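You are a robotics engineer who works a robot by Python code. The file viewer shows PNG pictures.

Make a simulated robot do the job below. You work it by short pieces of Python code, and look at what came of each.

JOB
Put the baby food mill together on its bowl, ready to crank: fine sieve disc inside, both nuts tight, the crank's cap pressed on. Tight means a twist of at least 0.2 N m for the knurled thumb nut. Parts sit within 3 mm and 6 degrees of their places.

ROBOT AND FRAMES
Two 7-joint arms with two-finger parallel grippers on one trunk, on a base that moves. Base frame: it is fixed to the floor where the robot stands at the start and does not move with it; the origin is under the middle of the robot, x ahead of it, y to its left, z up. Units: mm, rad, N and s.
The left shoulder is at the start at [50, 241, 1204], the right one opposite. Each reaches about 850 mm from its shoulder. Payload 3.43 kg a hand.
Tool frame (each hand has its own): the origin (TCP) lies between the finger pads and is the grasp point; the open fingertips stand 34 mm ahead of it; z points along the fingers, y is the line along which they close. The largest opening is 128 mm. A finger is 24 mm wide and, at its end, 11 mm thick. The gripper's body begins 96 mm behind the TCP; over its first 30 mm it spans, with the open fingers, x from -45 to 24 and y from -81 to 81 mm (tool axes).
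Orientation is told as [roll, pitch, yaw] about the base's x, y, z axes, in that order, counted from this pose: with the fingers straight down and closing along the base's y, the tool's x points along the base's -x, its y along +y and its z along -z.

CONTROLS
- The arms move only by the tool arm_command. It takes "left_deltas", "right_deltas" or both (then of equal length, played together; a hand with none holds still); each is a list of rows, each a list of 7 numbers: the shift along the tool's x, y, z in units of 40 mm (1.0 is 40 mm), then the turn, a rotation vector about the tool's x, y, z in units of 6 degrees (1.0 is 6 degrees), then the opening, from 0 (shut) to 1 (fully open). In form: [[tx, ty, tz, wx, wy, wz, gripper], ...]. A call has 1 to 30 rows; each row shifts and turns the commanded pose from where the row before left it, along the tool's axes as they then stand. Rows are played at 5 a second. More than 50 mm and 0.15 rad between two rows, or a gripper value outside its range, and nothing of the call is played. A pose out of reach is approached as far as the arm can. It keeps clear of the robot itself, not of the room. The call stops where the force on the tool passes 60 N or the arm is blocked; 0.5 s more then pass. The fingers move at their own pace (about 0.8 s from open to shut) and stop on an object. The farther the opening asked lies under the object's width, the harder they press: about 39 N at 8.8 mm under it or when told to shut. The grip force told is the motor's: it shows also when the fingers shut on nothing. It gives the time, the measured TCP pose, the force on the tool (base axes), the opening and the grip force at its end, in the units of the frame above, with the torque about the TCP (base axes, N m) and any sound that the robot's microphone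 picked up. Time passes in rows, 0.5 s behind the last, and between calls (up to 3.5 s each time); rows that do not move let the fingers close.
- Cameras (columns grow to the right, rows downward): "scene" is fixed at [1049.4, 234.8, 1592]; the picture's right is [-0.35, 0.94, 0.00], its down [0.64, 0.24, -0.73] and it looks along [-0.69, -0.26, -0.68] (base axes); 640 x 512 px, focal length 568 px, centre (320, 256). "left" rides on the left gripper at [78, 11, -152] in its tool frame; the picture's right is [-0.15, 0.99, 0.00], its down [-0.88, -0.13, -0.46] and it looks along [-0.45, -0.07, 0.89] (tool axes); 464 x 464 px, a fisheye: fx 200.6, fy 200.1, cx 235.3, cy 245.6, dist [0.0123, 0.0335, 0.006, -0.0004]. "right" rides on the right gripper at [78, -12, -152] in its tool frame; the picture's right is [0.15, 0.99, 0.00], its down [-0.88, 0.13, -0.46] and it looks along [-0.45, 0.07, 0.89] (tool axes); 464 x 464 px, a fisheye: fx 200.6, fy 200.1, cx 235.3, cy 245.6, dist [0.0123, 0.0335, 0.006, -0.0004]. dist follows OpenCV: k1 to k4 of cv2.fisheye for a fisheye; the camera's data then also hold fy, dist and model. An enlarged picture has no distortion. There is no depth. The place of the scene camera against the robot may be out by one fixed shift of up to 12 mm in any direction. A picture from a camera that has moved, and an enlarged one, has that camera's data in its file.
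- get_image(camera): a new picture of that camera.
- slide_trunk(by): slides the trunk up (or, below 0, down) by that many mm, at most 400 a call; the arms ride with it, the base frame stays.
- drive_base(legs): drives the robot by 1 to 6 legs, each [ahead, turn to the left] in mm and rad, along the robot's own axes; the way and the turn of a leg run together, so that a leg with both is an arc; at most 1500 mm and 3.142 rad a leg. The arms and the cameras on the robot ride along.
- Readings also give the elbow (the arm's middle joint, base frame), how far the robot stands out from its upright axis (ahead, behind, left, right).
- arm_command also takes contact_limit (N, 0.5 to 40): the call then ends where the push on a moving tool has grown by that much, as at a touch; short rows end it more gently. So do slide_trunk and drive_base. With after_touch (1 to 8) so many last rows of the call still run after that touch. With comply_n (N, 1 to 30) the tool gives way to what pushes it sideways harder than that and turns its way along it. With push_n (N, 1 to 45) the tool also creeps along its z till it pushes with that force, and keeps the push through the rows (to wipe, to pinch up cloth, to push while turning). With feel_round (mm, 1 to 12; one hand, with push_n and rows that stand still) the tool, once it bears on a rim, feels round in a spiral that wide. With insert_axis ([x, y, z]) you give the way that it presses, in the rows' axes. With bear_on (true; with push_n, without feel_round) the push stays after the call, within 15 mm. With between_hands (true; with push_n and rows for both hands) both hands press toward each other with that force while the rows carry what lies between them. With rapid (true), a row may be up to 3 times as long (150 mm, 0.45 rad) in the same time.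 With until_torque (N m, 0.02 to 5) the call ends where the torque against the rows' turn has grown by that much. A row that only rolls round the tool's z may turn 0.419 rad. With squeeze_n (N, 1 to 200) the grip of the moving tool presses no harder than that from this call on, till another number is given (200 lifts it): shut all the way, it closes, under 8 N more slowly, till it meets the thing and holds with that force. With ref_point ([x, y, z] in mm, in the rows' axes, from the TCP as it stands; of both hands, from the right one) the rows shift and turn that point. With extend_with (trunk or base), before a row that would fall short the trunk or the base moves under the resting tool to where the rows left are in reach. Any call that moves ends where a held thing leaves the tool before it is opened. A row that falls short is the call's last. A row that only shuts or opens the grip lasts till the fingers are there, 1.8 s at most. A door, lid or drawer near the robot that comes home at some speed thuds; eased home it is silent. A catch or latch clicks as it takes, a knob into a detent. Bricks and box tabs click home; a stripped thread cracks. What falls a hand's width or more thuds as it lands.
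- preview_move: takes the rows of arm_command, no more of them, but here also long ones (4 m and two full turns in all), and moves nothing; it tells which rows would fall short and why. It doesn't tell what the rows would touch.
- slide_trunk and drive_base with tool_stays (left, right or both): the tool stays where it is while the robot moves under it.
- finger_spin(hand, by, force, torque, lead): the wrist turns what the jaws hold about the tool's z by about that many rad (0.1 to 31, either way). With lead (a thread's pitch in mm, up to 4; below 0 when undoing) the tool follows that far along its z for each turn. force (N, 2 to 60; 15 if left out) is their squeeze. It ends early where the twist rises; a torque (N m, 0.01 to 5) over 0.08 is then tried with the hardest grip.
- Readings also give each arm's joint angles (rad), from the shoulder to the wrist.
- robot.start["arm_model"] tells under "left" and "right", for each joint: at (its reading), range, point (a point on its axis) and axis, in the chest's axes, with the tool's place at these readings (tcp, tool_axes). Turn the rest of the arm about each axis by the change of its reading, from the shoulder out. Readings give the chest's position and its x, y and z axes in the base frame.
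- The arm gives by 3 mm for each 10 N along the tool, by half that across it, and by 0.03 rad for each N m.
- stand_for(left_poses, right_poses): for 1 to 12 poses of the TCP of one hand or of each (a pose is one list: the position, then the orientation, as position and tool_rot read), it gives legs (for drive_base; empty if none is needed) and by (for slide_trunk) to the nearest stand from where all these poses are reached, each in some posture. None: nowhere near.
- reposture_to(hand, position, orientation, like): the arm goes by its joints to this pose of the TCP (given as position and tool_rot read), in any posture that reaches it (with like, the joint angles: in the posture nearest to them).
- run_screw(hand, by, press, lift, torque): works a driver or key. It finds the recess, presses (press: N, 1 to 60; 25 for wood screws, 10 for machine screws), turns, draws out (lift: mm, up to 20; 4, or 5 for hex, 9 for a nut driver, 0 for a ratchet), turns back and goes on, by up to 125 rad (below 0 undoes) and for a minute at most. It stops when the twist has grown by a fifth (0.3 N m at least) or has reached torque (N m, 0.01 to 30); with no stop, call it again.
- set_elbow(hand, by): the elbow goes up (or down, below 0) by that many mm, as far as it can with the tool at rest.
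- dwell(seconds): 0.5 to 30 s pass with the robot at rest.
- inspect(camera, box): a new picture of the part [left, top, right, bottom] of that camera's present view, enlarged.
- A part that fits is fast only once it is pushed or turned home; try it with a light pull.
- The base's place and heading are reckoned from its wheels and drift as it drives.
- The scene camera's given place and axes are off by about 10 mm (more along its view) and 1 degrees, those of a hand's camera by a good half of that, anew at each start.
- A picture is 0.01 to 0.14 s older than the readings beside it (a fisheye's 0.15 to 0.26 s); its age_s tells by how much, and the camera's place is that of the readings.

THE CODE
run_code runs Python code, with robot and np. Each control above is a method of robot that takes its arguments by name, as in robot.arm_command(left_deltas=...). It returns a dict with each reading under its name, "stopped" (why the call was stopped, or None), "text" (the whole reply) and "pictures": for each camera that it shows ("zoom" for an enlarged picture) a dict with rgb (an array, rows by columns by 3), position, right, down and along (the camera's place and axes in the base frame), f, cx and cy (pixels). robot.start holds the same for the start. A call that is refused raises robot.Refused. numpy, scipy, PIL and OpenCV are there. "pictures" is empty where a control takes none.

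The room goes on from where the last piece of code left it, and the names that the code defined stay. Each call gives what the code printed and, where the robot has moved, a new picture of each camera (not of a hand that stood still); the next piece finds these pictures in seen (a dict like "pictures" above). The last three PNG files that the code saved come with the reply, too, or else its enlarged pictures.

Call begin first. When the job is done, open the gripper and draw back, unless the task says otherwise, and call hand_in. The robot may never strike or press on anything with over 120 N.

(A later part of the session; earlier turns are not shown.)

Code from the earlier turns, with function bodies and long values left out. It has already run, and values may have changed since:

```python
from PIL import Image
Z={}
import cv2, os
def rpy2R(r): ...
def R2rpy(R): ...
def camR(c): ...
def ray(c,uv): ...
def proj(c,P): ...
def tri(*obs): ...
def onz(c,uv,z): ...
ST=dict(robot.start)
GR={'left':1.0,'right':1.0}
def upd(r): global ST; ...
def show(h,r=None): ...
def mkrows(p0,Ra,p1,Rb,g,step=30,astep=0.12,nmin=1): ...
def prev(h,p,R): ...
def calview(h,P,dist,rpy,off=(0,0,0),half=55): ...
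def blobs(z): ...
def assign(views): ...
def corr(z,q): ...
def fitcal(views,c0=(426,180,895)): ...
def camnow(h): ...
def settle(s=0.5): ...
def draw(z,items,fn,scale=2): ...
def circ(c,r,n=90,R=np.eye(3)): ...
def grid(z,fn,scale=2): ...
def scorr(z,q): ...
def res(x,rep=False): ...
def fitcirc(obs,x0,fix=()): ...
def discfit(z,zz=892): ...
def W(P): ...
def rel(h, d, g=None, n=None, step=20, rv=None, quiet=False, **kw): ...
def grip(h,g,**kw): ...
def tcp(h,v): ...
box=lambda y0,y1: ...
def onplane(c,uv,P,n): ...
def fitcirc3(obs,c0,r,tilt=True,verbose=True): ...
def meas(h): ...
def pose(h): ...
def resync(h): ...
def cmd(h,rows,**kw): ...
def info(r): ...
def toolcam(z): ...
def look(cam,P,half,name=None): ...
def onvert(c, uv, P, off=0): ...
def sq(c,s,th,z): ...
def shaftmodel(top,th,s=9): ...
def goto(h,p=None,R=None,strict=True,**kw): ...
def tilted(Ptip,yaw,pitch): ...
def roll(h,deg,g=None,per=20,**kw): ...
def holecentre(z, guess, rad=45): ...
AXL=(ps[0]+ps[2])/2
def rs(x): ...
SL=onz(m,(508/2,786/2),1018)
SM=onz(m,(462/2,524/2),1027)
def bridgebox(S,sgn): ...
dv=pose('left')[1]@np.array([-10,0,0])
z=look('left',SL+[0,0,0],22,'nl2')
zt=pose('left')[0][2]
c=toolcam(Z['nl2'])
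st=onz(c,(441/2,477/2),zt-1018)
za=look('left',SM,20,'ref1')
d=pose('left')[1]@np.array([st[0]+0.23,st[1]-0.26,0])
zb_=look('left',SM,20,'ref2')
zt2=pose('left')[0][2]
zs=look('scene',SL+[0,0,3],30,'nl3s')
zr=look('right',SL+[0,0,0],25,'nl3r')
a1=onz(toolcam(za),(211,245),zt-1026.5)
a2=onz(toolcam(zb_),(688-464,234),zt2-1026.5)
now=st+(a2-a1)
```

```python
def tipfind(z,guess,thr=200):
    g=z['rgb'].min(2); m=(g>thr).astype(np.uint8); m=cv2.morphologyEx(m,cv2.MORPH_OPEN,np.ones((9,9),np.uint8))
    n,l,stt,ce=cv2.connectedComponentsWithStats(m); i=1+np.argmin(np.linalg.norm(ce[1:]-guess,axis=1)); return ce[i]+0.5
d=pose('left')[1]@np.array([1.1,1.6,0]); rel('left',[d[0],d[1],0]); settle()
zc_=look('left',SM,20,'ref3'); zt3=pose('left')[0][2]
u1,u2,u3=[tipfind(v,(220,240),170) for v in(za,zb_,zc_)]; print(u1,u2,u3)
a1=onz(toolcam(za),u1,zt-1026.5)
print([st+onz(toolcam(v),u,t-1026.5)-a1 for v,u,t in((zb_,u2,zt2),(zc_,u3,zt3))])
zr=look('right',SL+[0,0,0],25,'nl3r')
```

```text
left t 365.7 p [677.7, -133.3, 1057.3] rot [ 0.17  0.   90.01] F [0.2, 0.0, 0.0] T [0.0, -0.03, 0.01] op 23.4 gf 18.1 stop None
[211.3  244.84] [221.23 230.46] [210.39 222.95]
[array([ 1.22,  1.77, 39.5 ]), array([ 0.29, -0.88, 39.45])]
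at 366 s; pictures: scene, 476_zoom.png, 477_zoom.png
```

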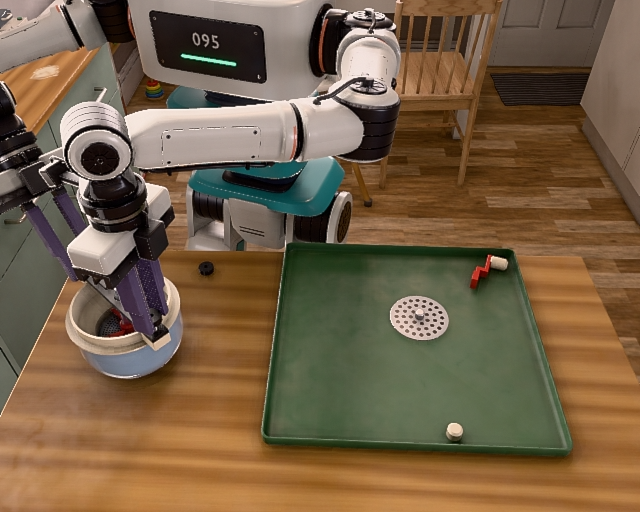

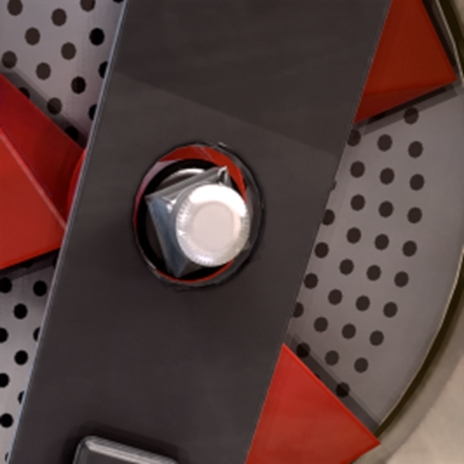

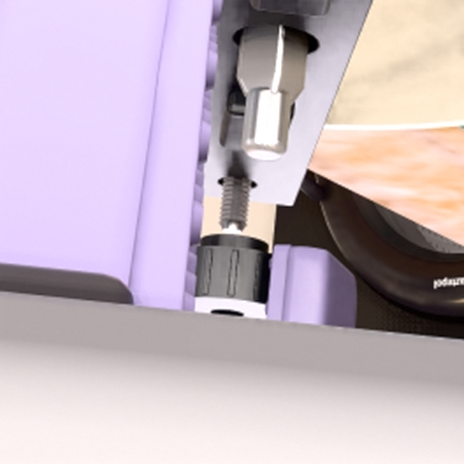

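```python
def studnow(zref=1026.5):
    v=look('left',SM,20); u=tipfind(v,(220,235),170); t=pose('left')[0][2]
    return st+onz(toolcam(v),u,t-zref)-a1
d=pose('left')[1]@np.array([0.4,-1.0,0]); rel('left',[d[0],d[1],-1]); settle(); print(studnow())
r=rel('left',[0,0,-8],step=0.5,contact_limit=2.5); settle(1); show('left'); show('right'); print(studnow(),pose('left')[0])
zr=look('right',SL+[0,0,0],22,'nl4r'); zs=look('scene',SL+[0,0,3],30,'nl4s')
```

```text
left t 366.6 p [679.7, -133.6, 1056.4] rot [ 0.29  0.   90.01] F [0.2, 0.4, 0.1] T [0.0, 0.03, 0.0] op 23.4 gf 18.2 stop None
[-0.28  0.43 38.44]
left t 369.8 p [679.0, -133.6, 1053.2] rot [ 0.29  0.   90.01] F [-0.2, 1.2, -0.5] T [0.04, 0.0, 0.0] op 23.4 gf 18.0 stop stopped in row 11 (left hand): the force on the tool changed by as much as was asked; the commanded pose now lies on the row's line, as far along as the tool got
left t 370.8 p [679.0, -133.7, 1053.3] rot [ 0.29  0.   90.01] F [0.0, 0.1, -0.8] T [0.01, -0.01, -0.01] op 23.4 gf 18.3 stop None
right t 370.8 p [601.9, -306.3, 1023.8] rot [ -0.06 -34.78  66.58] F [1.0, 1.0, -0.4] T [0.03, 0.01, 0.0] op 25.6 gf 23.4 stop None
[-0.69  0.42 35.2 ] [ 679.23 -133.69 1053.2 ]
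at 371 s; pictures: scene, left, 484_zoom.png, 485_zoom.png, 486_zoom.png
```

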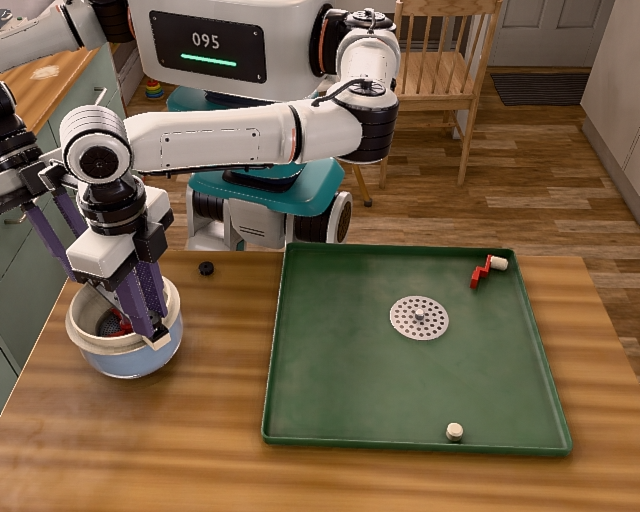

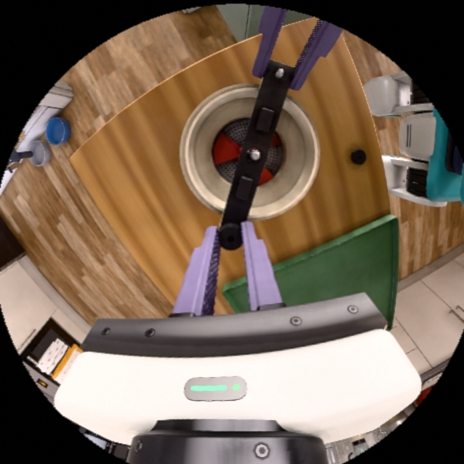

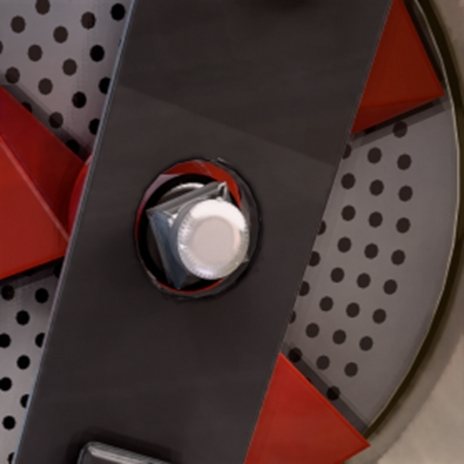

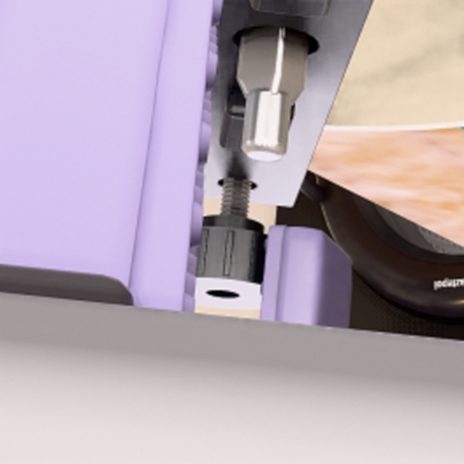

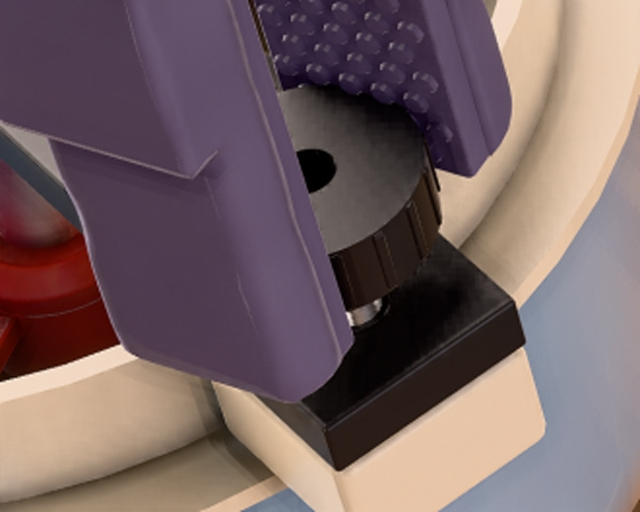

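```python
r=roll('left',-160,per=16); show('left'); print(ST['left_joint angles'])
r=roll('left',270,per=12,push_n=4,until_torque=0.12); show('left'); info(r); show('right'); print(ST['left_joint angles'])
settle(1); show('left')
zr=look('right',SL+[0,0,0],22,'nl5r'); zs=look('scene',SL+[0,0,3],30,'nl5s')
```

```text
left t 373.3 p [679.0, -133.2, 1052.8] rot [   0.11    0.   -110.01] F [-0.4, 0.1, -0.7] T [0.02, -0.03, 0.01] op 23.4 gf 17.4 stop None
[1.712, 0.319, -1.527, 1.157, -1.482, 1.705, 2.072]
left t 378.3 p [678.2, -132.2, 1048.0] rot [  0.06  -0.06 -20.34] F [-0.9, 2.4, 4.4] T [0.02, 0.03, 0.03] op 23.4 gf 18.3 stop None
["left joints allow a turn about the tool's z of: [0.349, -5.585]"]
right t 378.3 p [601.7, -306.2, 1023.9] rot [ -0.06 -34.66  66.46] F [-0.3, -0.2, 0.1] T [-0.08, 0.02, -0.1] op 25.6 gf 23.3 stop None
[1.663, 0.318, -1.459, 1.161, -1.548, 1.735, -2.642]
left t 379.3 p [678.2, -132.2, 1048.0] rot [  0.06  -0.06 -20.45] F [-1.3, 2.7, 3.1] T [0.03, 0.04, -0.03] op 23.4 gf 18.1 stop None
at 379 s; pictures: scene, left, 491_zoom.png, 492_zoom.png
```

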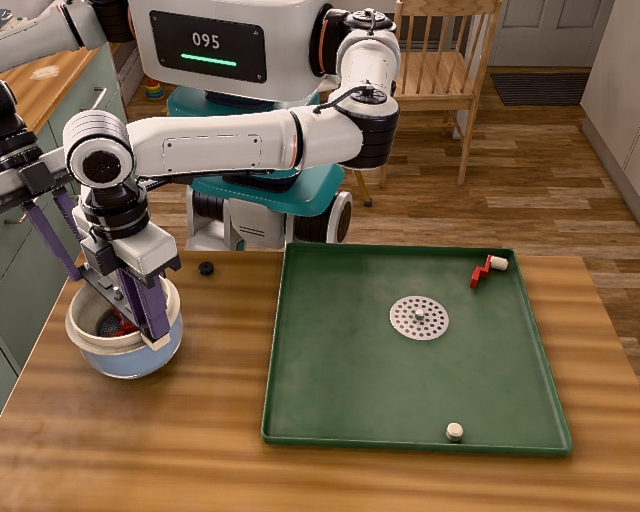

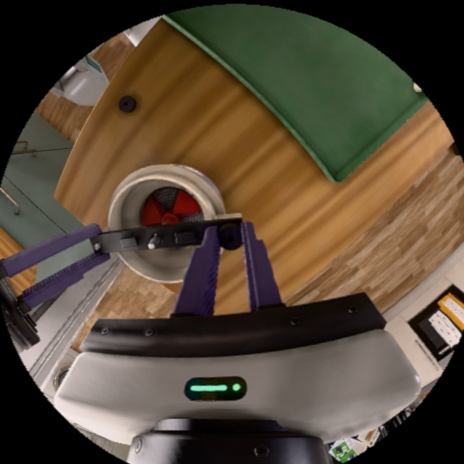

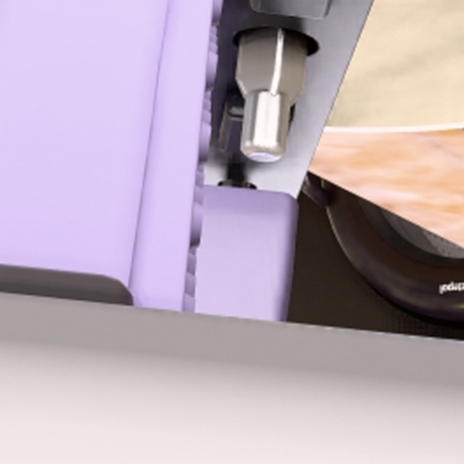

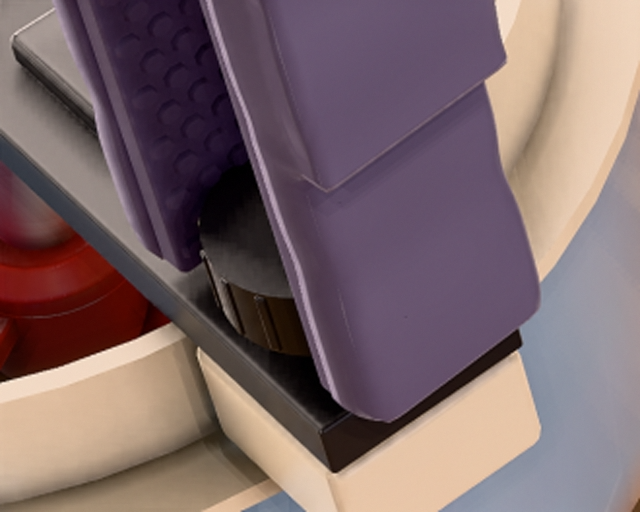

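```python
grip('left',0.28); roll('left',-90); settle(); show('left')
z=look('left',tcp('left',[0,0,24.5]),22,'nl6'); Image.fromarray(np.clip(z['rgb'].astype(float)*2,0,255).astype(np.uint8)).save('a.png')
zr=look('right',SL+[0,0,0],22,'nl6r'); zs=look('scene',SL+[0,0,3],30,'nl6s'); grid(zr,'b.png',2); grid(zs,'c.png',1)
```

```text
left t 380.7 p [678.0, -132.1, 1048.1] rot [  0.06  -0.06 -20.51] F [0.0, -0.7, 0.0] T [0.01, -0.03, 0.0] op 35.5 gf 0.0 stop None
left t 382.7 p [677.8, -133.9, 1045.9] rot [ 0.11  0.   70.07] F [0.2, 0.0, 0.3] T [0.02, -0.01, 0.06] op 35.5 gf 0.1 stop None
at 383 s; pictures: scene, left, a.png, b.png, c.png
```

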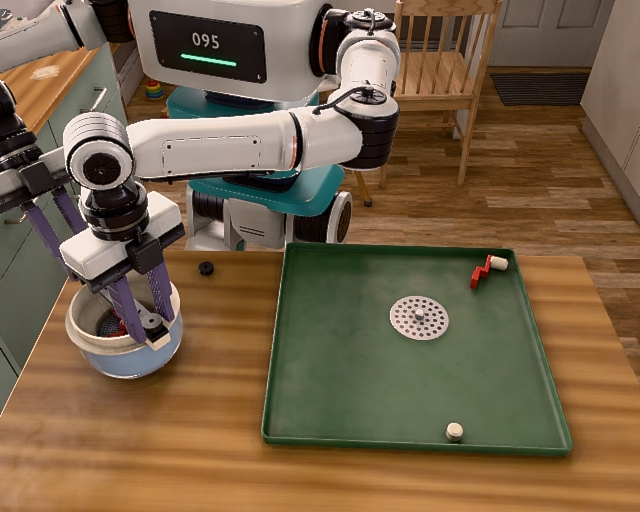

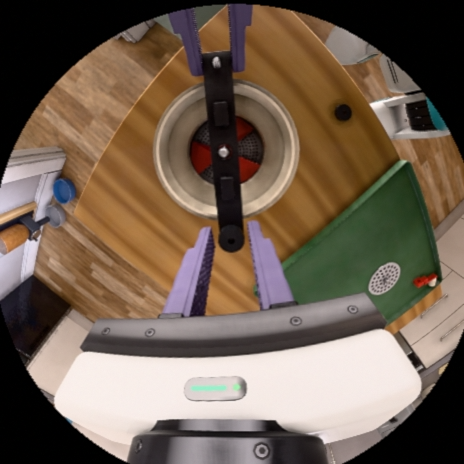

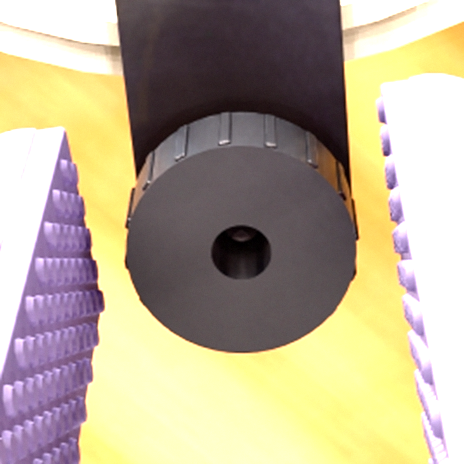

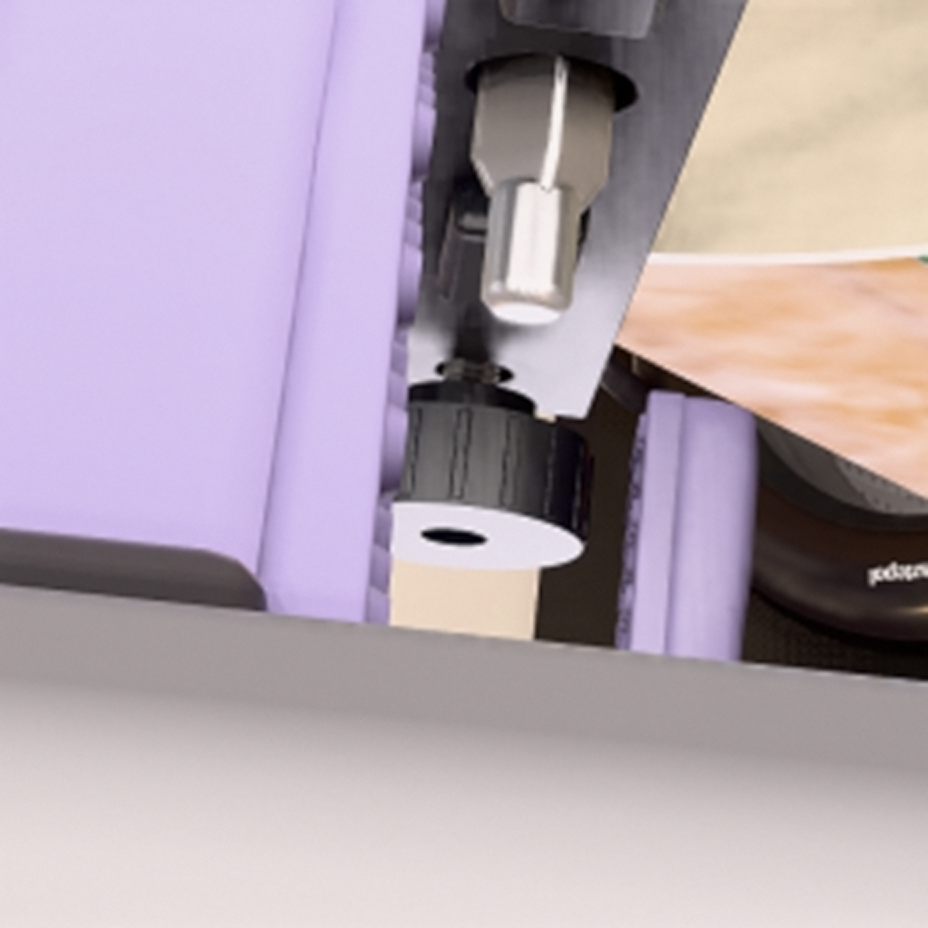

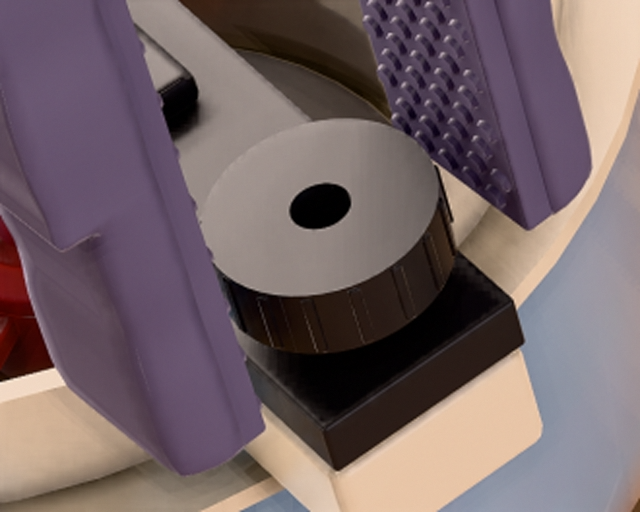

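```python
def nutpose(z,pts,z0=24):
    x=fitcirc([(toolcam(z),pts)],[0,0,z0,13.05],fix=(3,)); return x
x=nutpose(Z['nl6'],[(126,250),(357,250),(242,146),(242,352)]); print(x,pose('left')[0])
print(onz(toolcam(Z['nl6']),(242,252),22.5))
d=pose('left')[1]@((x[0][:3]-AXL)*[1,1,0]); rel('left',[d[0],d[1],2.0]); settle()
z=look('left',tcp('left',[0,0,24.5]),22,'nl7'); Image.fromarray(np.clip(z['rgb'].astype(float)*2,0,255).astype(np.uint8)).save('a.png')
r=upd(robot.finger_spin(hand='left',by=8,force=15,torque=0.32,lead=1.5)); resync('left'); info(r); show('left'); show('right'); print(ST['left_joint angles'])
zr=look('right',SL+[0,0,0],22,'nl7r'); zs=look('scene',SL+[0,0,3],30,'nl7s'); grid(zr,'b.png',2); grid(zs,'c.png',1)
```

```text
(array([-1.65,  0.64, 22.99, 13.05]), 0.05) [ 678.61 -133.39 1047.45]
[-1.4   0.73 22.5 ]
left t 383.1 p [679.5, -132.9, 1048.1] rot [ 0.    0.   69.96] F [0.2, 0.0, 0.2] T [-0.02, 0.01, 0.01] op 35.5 gf 0.1 stop None
['fingers rolled: 7.994', 'strokes: 5']
left t 419.5 p [678.7, -133.4, 1044.7] rot [ -0.17  -0.17 151.49] F [0.1, 0.3, -0.8] T [0.01, 0.0, 0.01] op 37.5 gf 0.2 stop None
right t 419.5 p [602.1, -306.2, 1023.8] rot [ -0.06 -34.78  66.58] F [-0.2, 1.1, 1.4] T [-0.01, -0.01, -0.07] op 25.6 gf 22.7 stop None
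[1.646, 0.316, -1.435, 1.162, -1.571, 1.749, 0.358]
at 420 s; pictures: scene, left, a.png, b.png, c.png
```

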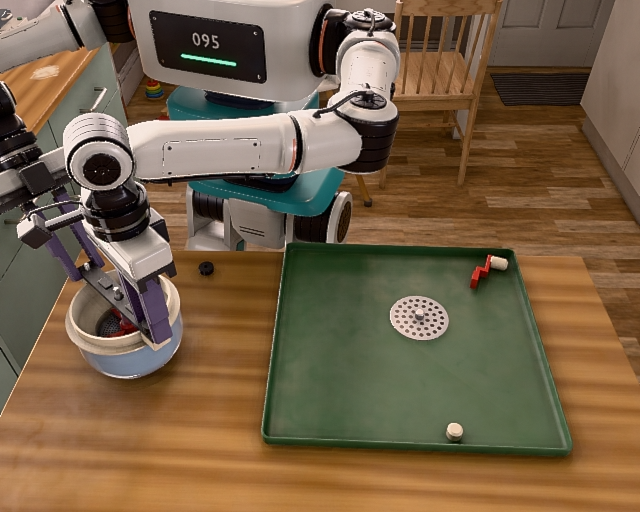

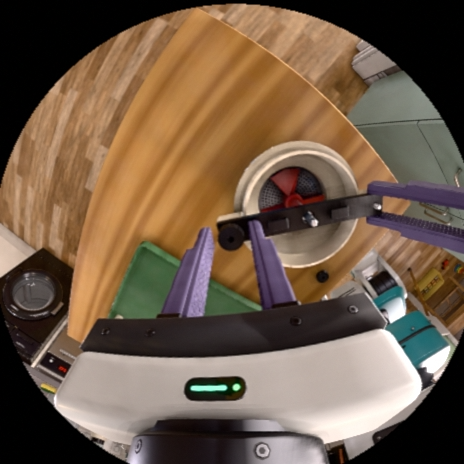

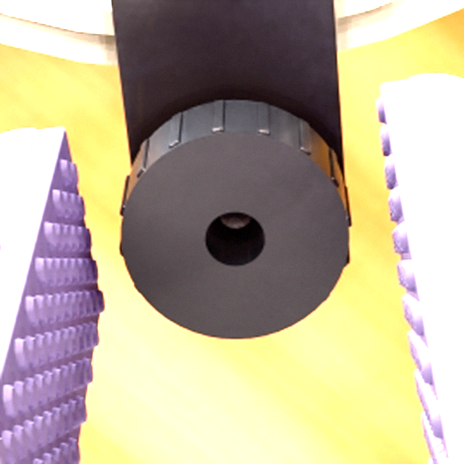

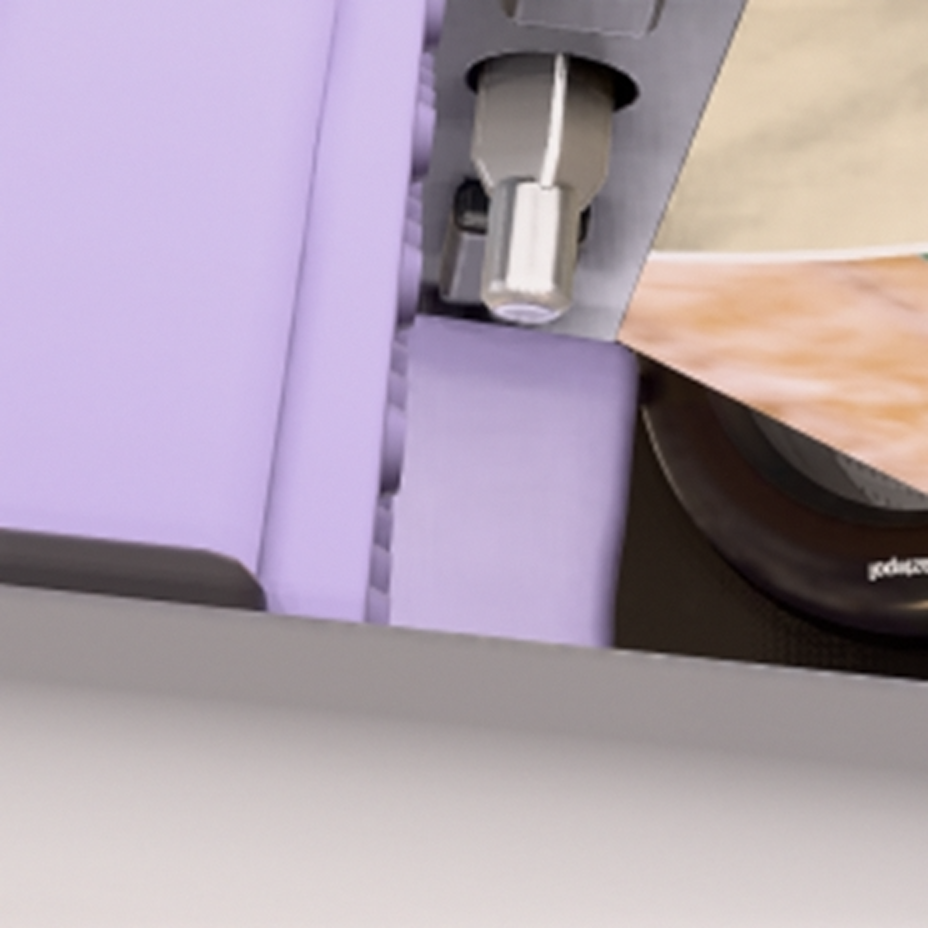

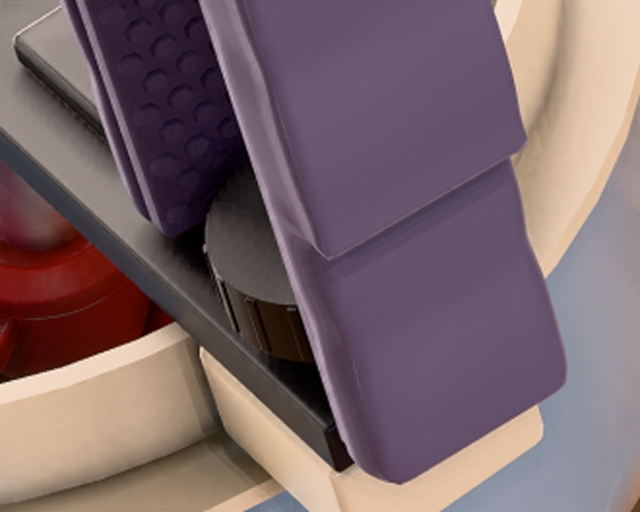

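```python
rel('left',[0,0,2]); roll('left',81); settle(); show('left')
z=look('left',tcp('left',[0,0,24.5]),22,'nl8'); Image.fromarray(np.clip(z['rgb'].astype(float)*2,0,255).astype(np.uint8)).save('a.png')
zr=look('right',SL+[0,0,0],22,'nl8r'); zs=look('scene',SL+[0,0,3],30,'nl8s'); grid(zr,'b.png',2); grid(zs,'c.png',1)
```

```text
left t 420.4 p [678.2, -133.3, 1048.4] rot [ -0.17  -0.17 151.49] F [0.2, -0.2, 0.5] T [0.01, 0.0, -0.01] op 35.3 gf 0.2 stop None
left t 422.3 p [679.1, -131.9, 1048.8] rot [-0.29 -0.11 70.59] F [0.3, -1.6, -0.5] T [0.01, 0.0, 0.01] op 35.3 gf 0.1 stop None
at 422 s; pictures: scene, left, a.png, b.png, c.png
```

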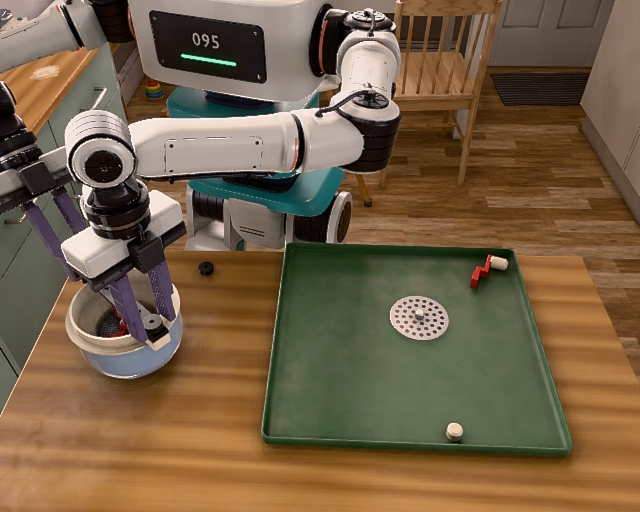

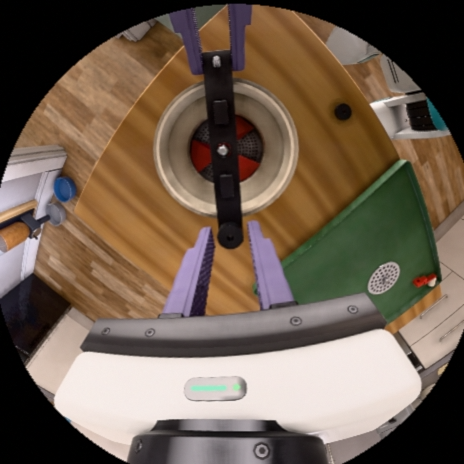

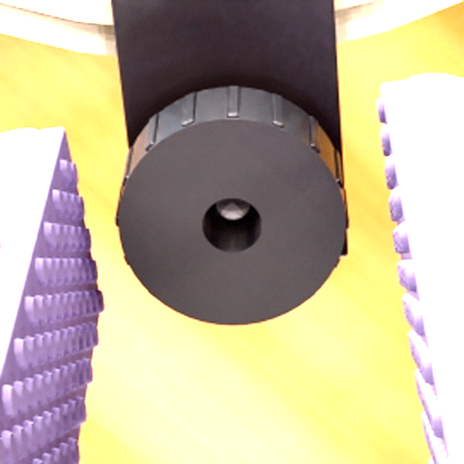

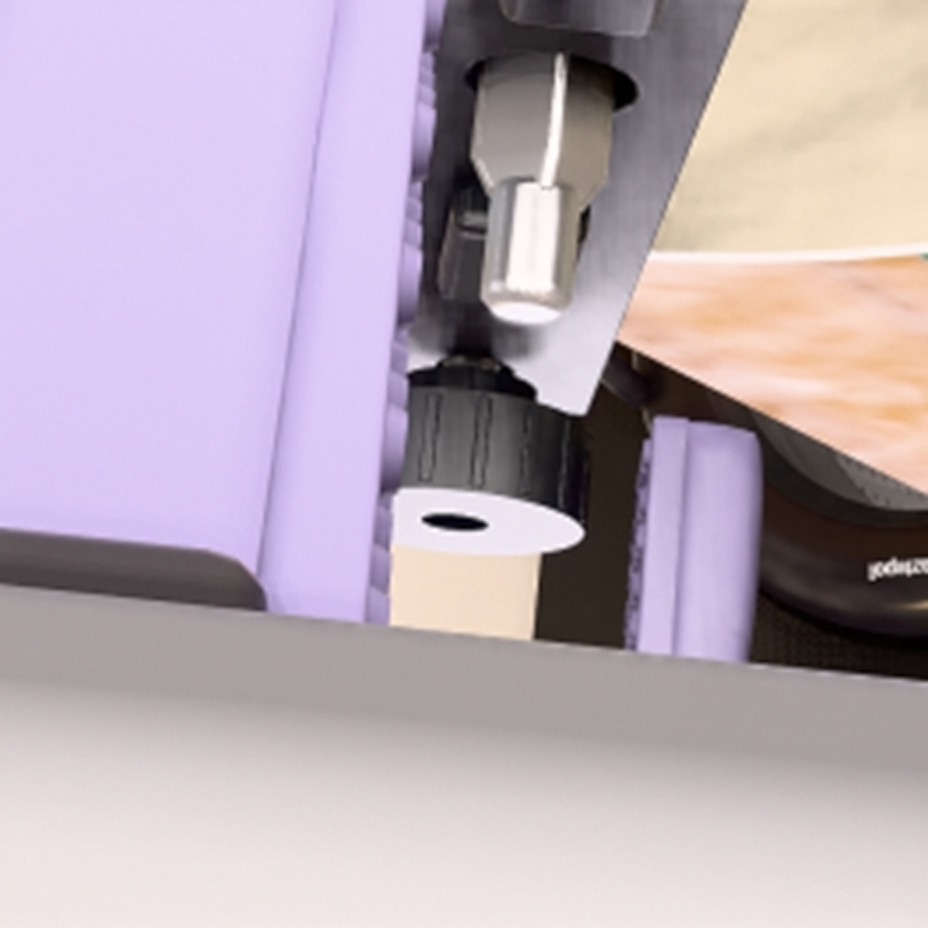

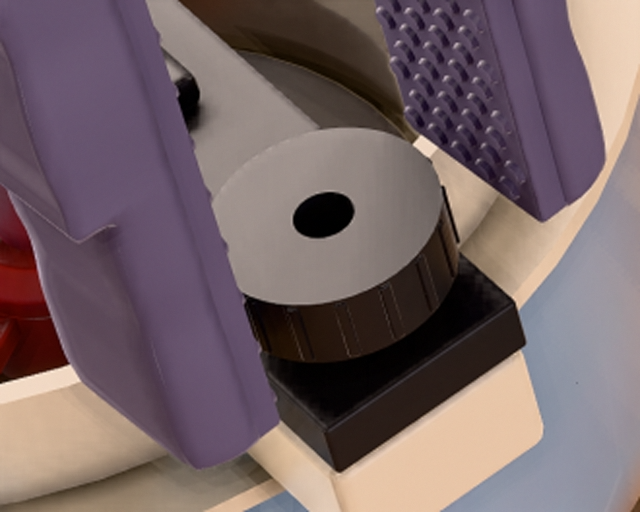

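```python
x=nutpose(Z['nl8'],[(120,224),(346,224),(233,119),(233,325)]); print(x,pose('left')[0])
d=pose('left')[1]@((x[0][:3]-AXL)*[1,1,0]); rel('left',[d[0],d[1],-1.0]); settle()
r=upd(robot.finger_spin(hand='left',by=12,force=15,torque=0.32,lead=1.0)); resync('left'); info(r); show('left'); show('right'); print(ST['left_joint angles'])
zs=look('scene',SL+[0,0,3],30,'nl9s'); grid(zs,'c.png',1)
```

```text
(array([-0.05, -0.13, 27.08, 13.05]), 0.04) [ 678.68 -133.06 1047.57]
left t 422.8 p [678.9, -132.3, 1047.4] rot [-0.29 -0.23 70.59] F [-0.2, 0.5, 0.7] T [0.0, 0.0, 0.0] op 35.3 gf 0.1 stop None
['fingers rolled: 12.008', 'strokes: 6']
left t 470.5 p [678.6, -131.5, 1044.9] rot [ -0.4   -0.29 102.27] F [0.6, 0.5, -0.5] T [0.0, -0.01, 0.01] op 38.5 gf 0.1 stop None
right t 470.5 p [602.0, -306.1, 1023.8] rot [  0.   -34.78  66.63] F [0.6, 0.7, 0.6] T [0.07, 0.01, 0.02] op 25.6 gf 23.3 stop None
[1.637, 0.321, -1.421, 1.178, -1.588, 1.752, -0.492]
at 471 s; pictures: scene, left, c.png
```

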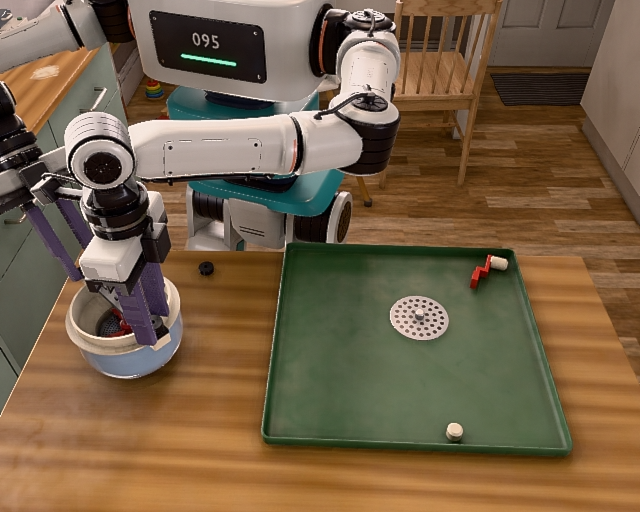

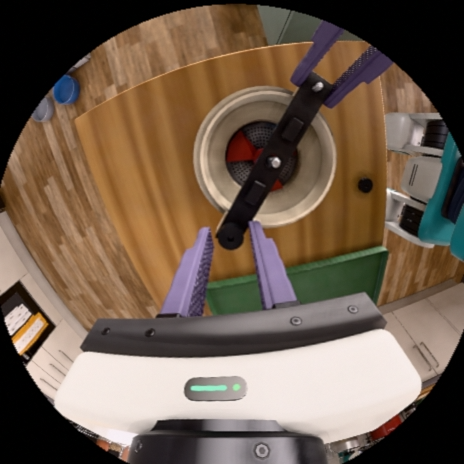

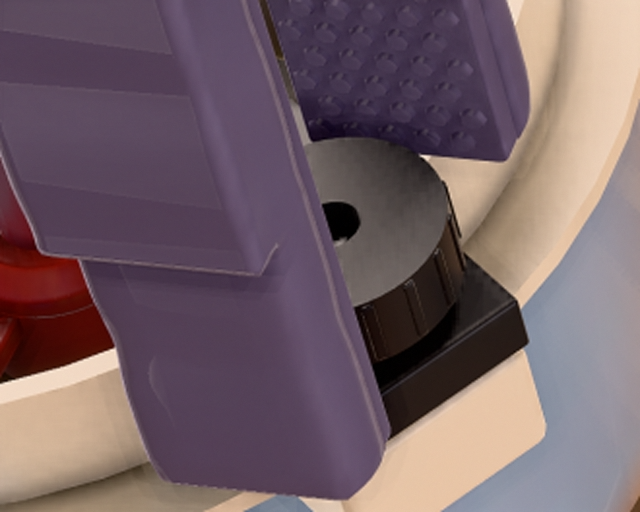

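```python
rel('left',[0,0,2]); roll('left',32); settle(); show('left')
z=look('left',tcp('left',[0,0,24.5]),22,'nl10'); Image.fromarray(np.clip(z['rgb'].astype(float)*2,0,255).astype(np.uint8)).save('a.png')
zr=look('right',SL+[0,0,0],22,'nl10r'); zs=look('scene',SL+[0,0,3],30,'nl10s'); grid(zs,'c.png',1)
Image.fromarray(np.hstack([cv2.resize(Z[k]['rgb'][140:300,185:305],None,fx=3.5,fy=3.5,interpolation=cv2.INTER_CUBIC) for k in('nl6r','nl8r','nl10r')])).save('b.png')
```

```text
left t 471.7 p [678.6, -131.8, 1046.0] rot [ -0.4   -0.29 102.27] F [0.3, 0.1, -0.5] T [0.01, -0.01, 0.0] op 35.4 gf 0.1 stop None
left t 473.0 p [678.5, -131.4, 1046.0] rot [-0.4  -0.52 70.42] F [0.3, -0.6, 0.0] T [-0.02, 0.02, -0.02] op 35.4 gf 0.0 stop None
at 473 s; pictures: scene, left, a.png, c.png, b.png
```

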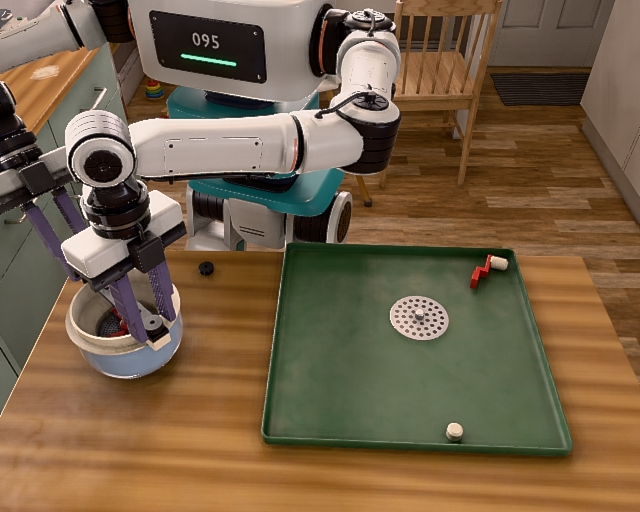

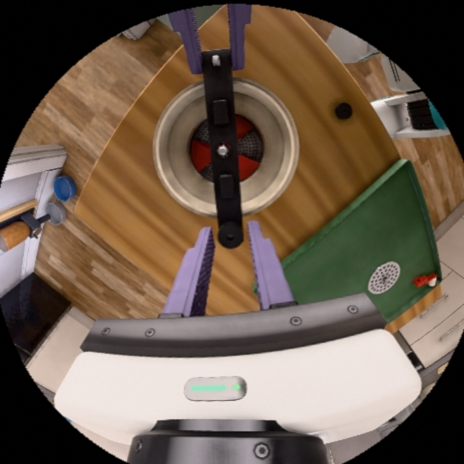

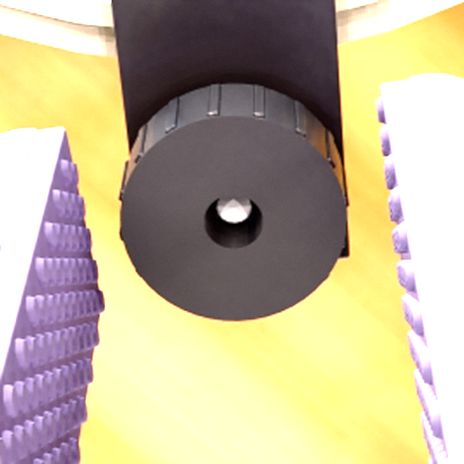

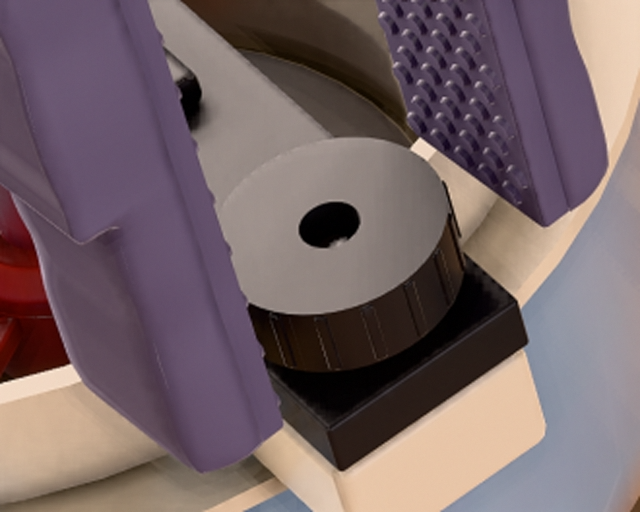

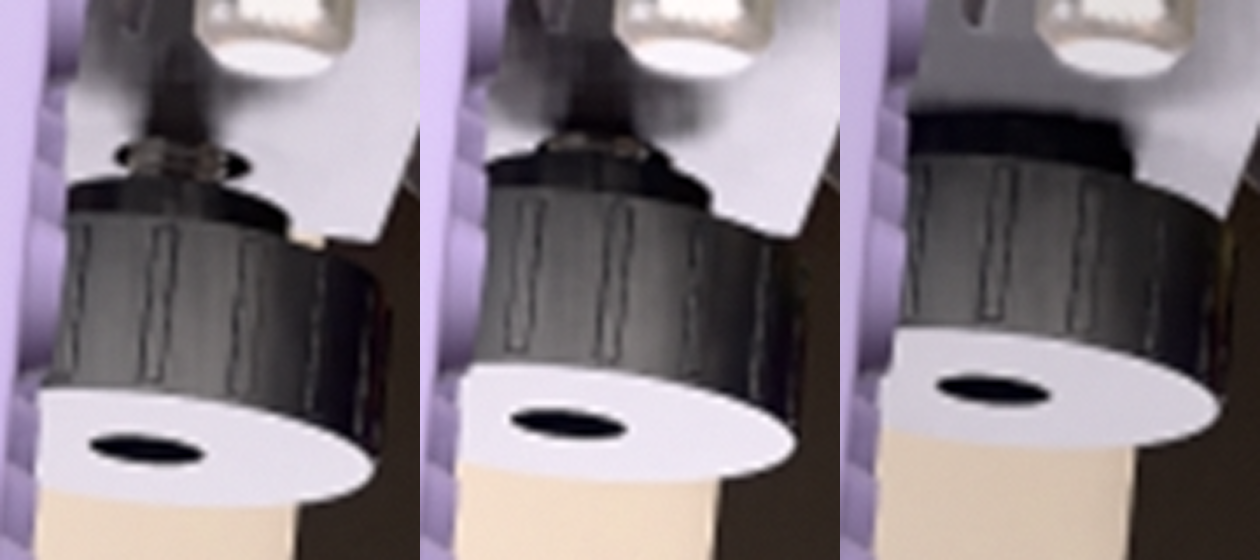

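```python
x=nutpose(Z['nl10'],[(121,220),(347,220),(234,115),(234,321)]); print(x,pose('left')[0])
d=pose('left')[1]@((x[0][:3]-AXL)*[1,1,0]); rel('left',[d[0],d[1],-0.5]); settle()
r=upd(robot.finger_spin(hand='left',by=8,force=15,torque=0.32,lead=1.0)); resync('left'); info(r); show('left'); show('right'); print(ST['left_joint angles'])
zs=look('scene',SL+[0,0,3],30,'nl11s'); grid(zs,'c.png',1)
```

```text
(array([ 0.29,  0.03, 27.39, 13.05]), 0.03) [ 678.58 -131.53 1046.56]
left t 473.4 p [678.9, -132.3, 1045.9] rot [-0.4  -0.52 70.47] F [0.0, 0.7, 0.4] T [0.0, -0.02, 0.0] op 35.4 gf 0.1 stop None
['fingers rolled: 2.077', 'strokes: 5', 'stopped: it turns too hard, or the strokes slip, at about 0.31 N m']
left t 509.2 p [678.1, -133.0, 1046.7] rot [-0.46  0.11 98.49] F [0.3, 0.2, -1.4] T [0.0, 0.03, -0.02] op 39.2 gf 0.0 stop it turns too hard, or the strokes slip, at about 0.31 N m
right t 509.2 p [602.1, -306.5, 1023.9] rot [  0.   -34.78  66.58] F [0.0, -0.6, -0.4] T [-0.01, 0.02, -0.01] op 25.6 gf 23.0 stop it turns too hard, or the strokes slip, at about 0.31 N m
[1.639, 0.323, -1.417, 1.178, -1.585, 1.751, -0.56]
at 509 s; pictures: scene, left, c.png
```

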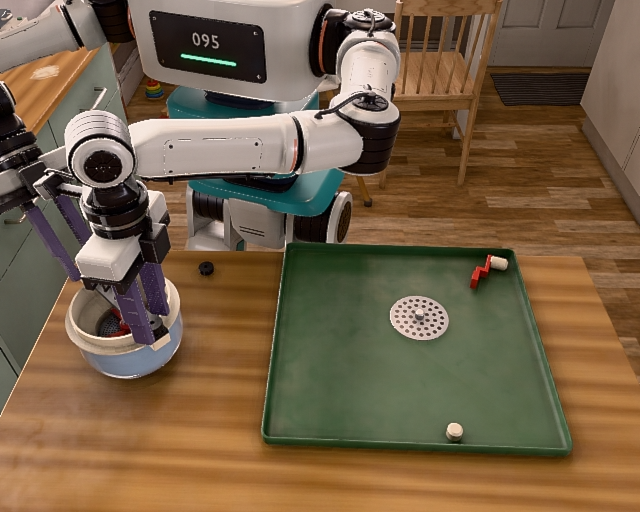

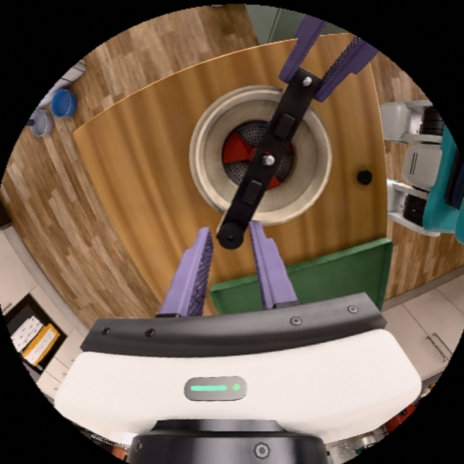

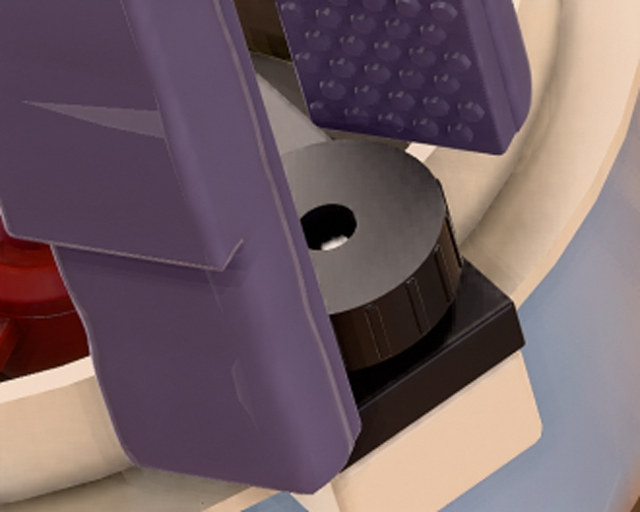

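```python
def torquetest(h,lim=0.30,stepdeg=0.7,nmax=14):
    grip(h,0.0,squeeze_n=39); r=settle(1.5); t0=r[h+'_torque'][2]; y0=np.degrees(r[h+'_tool_rot'][2]); print('start',r[h+'_wrist_force'],r[h+'_torque'])
    for i in range(nmax):
        roll(h,stepdeg); r=settle(1.0); t=r[h+'_torque'][2]
        print(i,round(np.degrees(r[h+'_tool_rot'][2])-y0,2),r[h+'_wrist_force'],r[h+'_torque'])
        if t>=lim: break
    grip(h,0.29)
GR['left']=0.3
torquetest('left')
```

```text
left t 510.2 p [678.1, -133.0, 1046.6] rot [-0.46  0.11 98.49] F [0.4, -0.7, -0.6] T [-0.01, 0.02, 0.01] op 23.0 gf 38.9 stop None
start [-1.5, 1.1, 0.9] [0.0, 0.04, 0.01]
0 -0.4 [0.0, -1.0, 0.5] [0.01, 0.01, 0.08]
1 -1.32 [0.2, 0.2, -0.2] [0.03, 0.0, 0.1]
2 -1.95 [-3.4, -0.9, -0.3] [0.0, -0.01, 0.07]
3 -2.64 [-0.3, -1.2, 0.5] [0.01, 0.03, 0.1]
4 -3.27 [-1.0, 2.6, 0.3] [0.0, 0.02, 0.08]
5 -4.07 [0.4, 0.0, 0.4] [-0.02, 0.03, 0.1]
6 -4.53 [-0.5, 0.2, 0.0] [-0.01, 0.02, 0.09]
7 -5.44 [0.2, -0.4, -0.4] [0.0, 0.01, 0.09]
8 -6.02 [-0.3, -0.1, -0.2] [-0.01, 0.03, 0.05]
9 -6.88 [0.8, 0.7, -0.3] [-0.04, -0.02, 0.12]
10 -7.39 [-0.5, -0.2, -0.3] [0.01, 0.03, 0.1]
11 -8.14 [-0.6, 2.2, -0.1] [0.02, -0.03, 0.1]
12 -8.71 [-0.2, 0.3, 0.3] [0.0, 0.04, 0.11]
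13 -9.51 [1.3, 1.5, 0.1] [0.02, -0.03, 0.11]
left t 532.4 p [677.7, -134.5, 1047.4] rot [-0.4   0.   88.87] F [-1.0, 0.1, -0.7] T [-0.03, 0.0, 0.02] op 37.0 gf 0.0 stop None
at 532 s; pictures: scene, left
```

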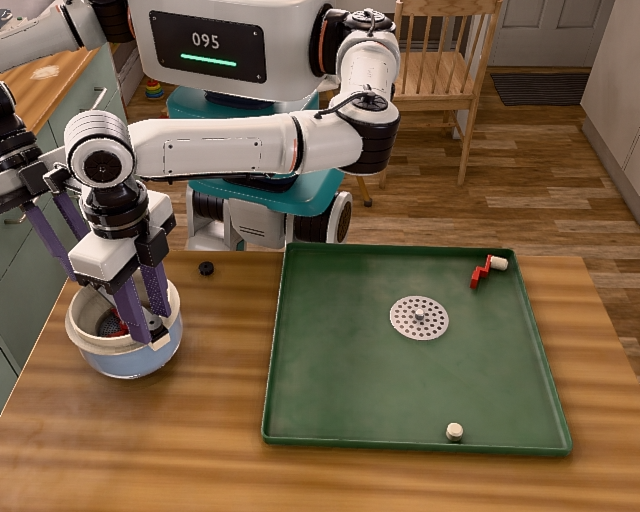

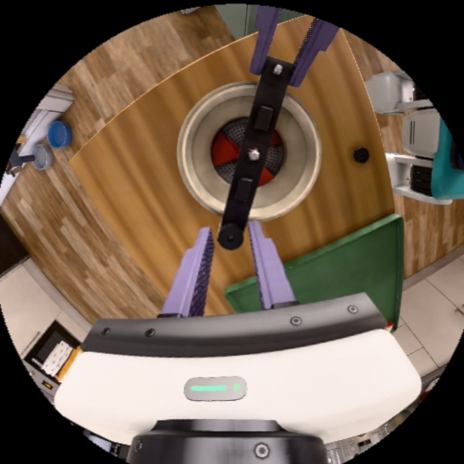

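```python
zs=look('scene',SL+[0,0,3],30,'nl12s')
def crop(z,b,s=4,gain=2.5): return cv2.resize(np.clip(z['rgb'][b[1]:b[3],b[0]:b[2]].astype(float)*gain,0,255).astype(np.uint8),None,fx=s,fy=s,interpolation=cv2.INTER_CUBIC)
Image.fromarray(np.hstack([crop(Z[k],(330,170,480,380)) for k in('nl11s','nl12s')])).save('a.png')
z=look('left',tcp('left',[0,0,24.5]),22,'nl12'); Image.fromarray(crop(z,(0,0,464,464),2,2.5)).save('b.png')
```

```text
at 532 s; pictures: a.png, b.png
```

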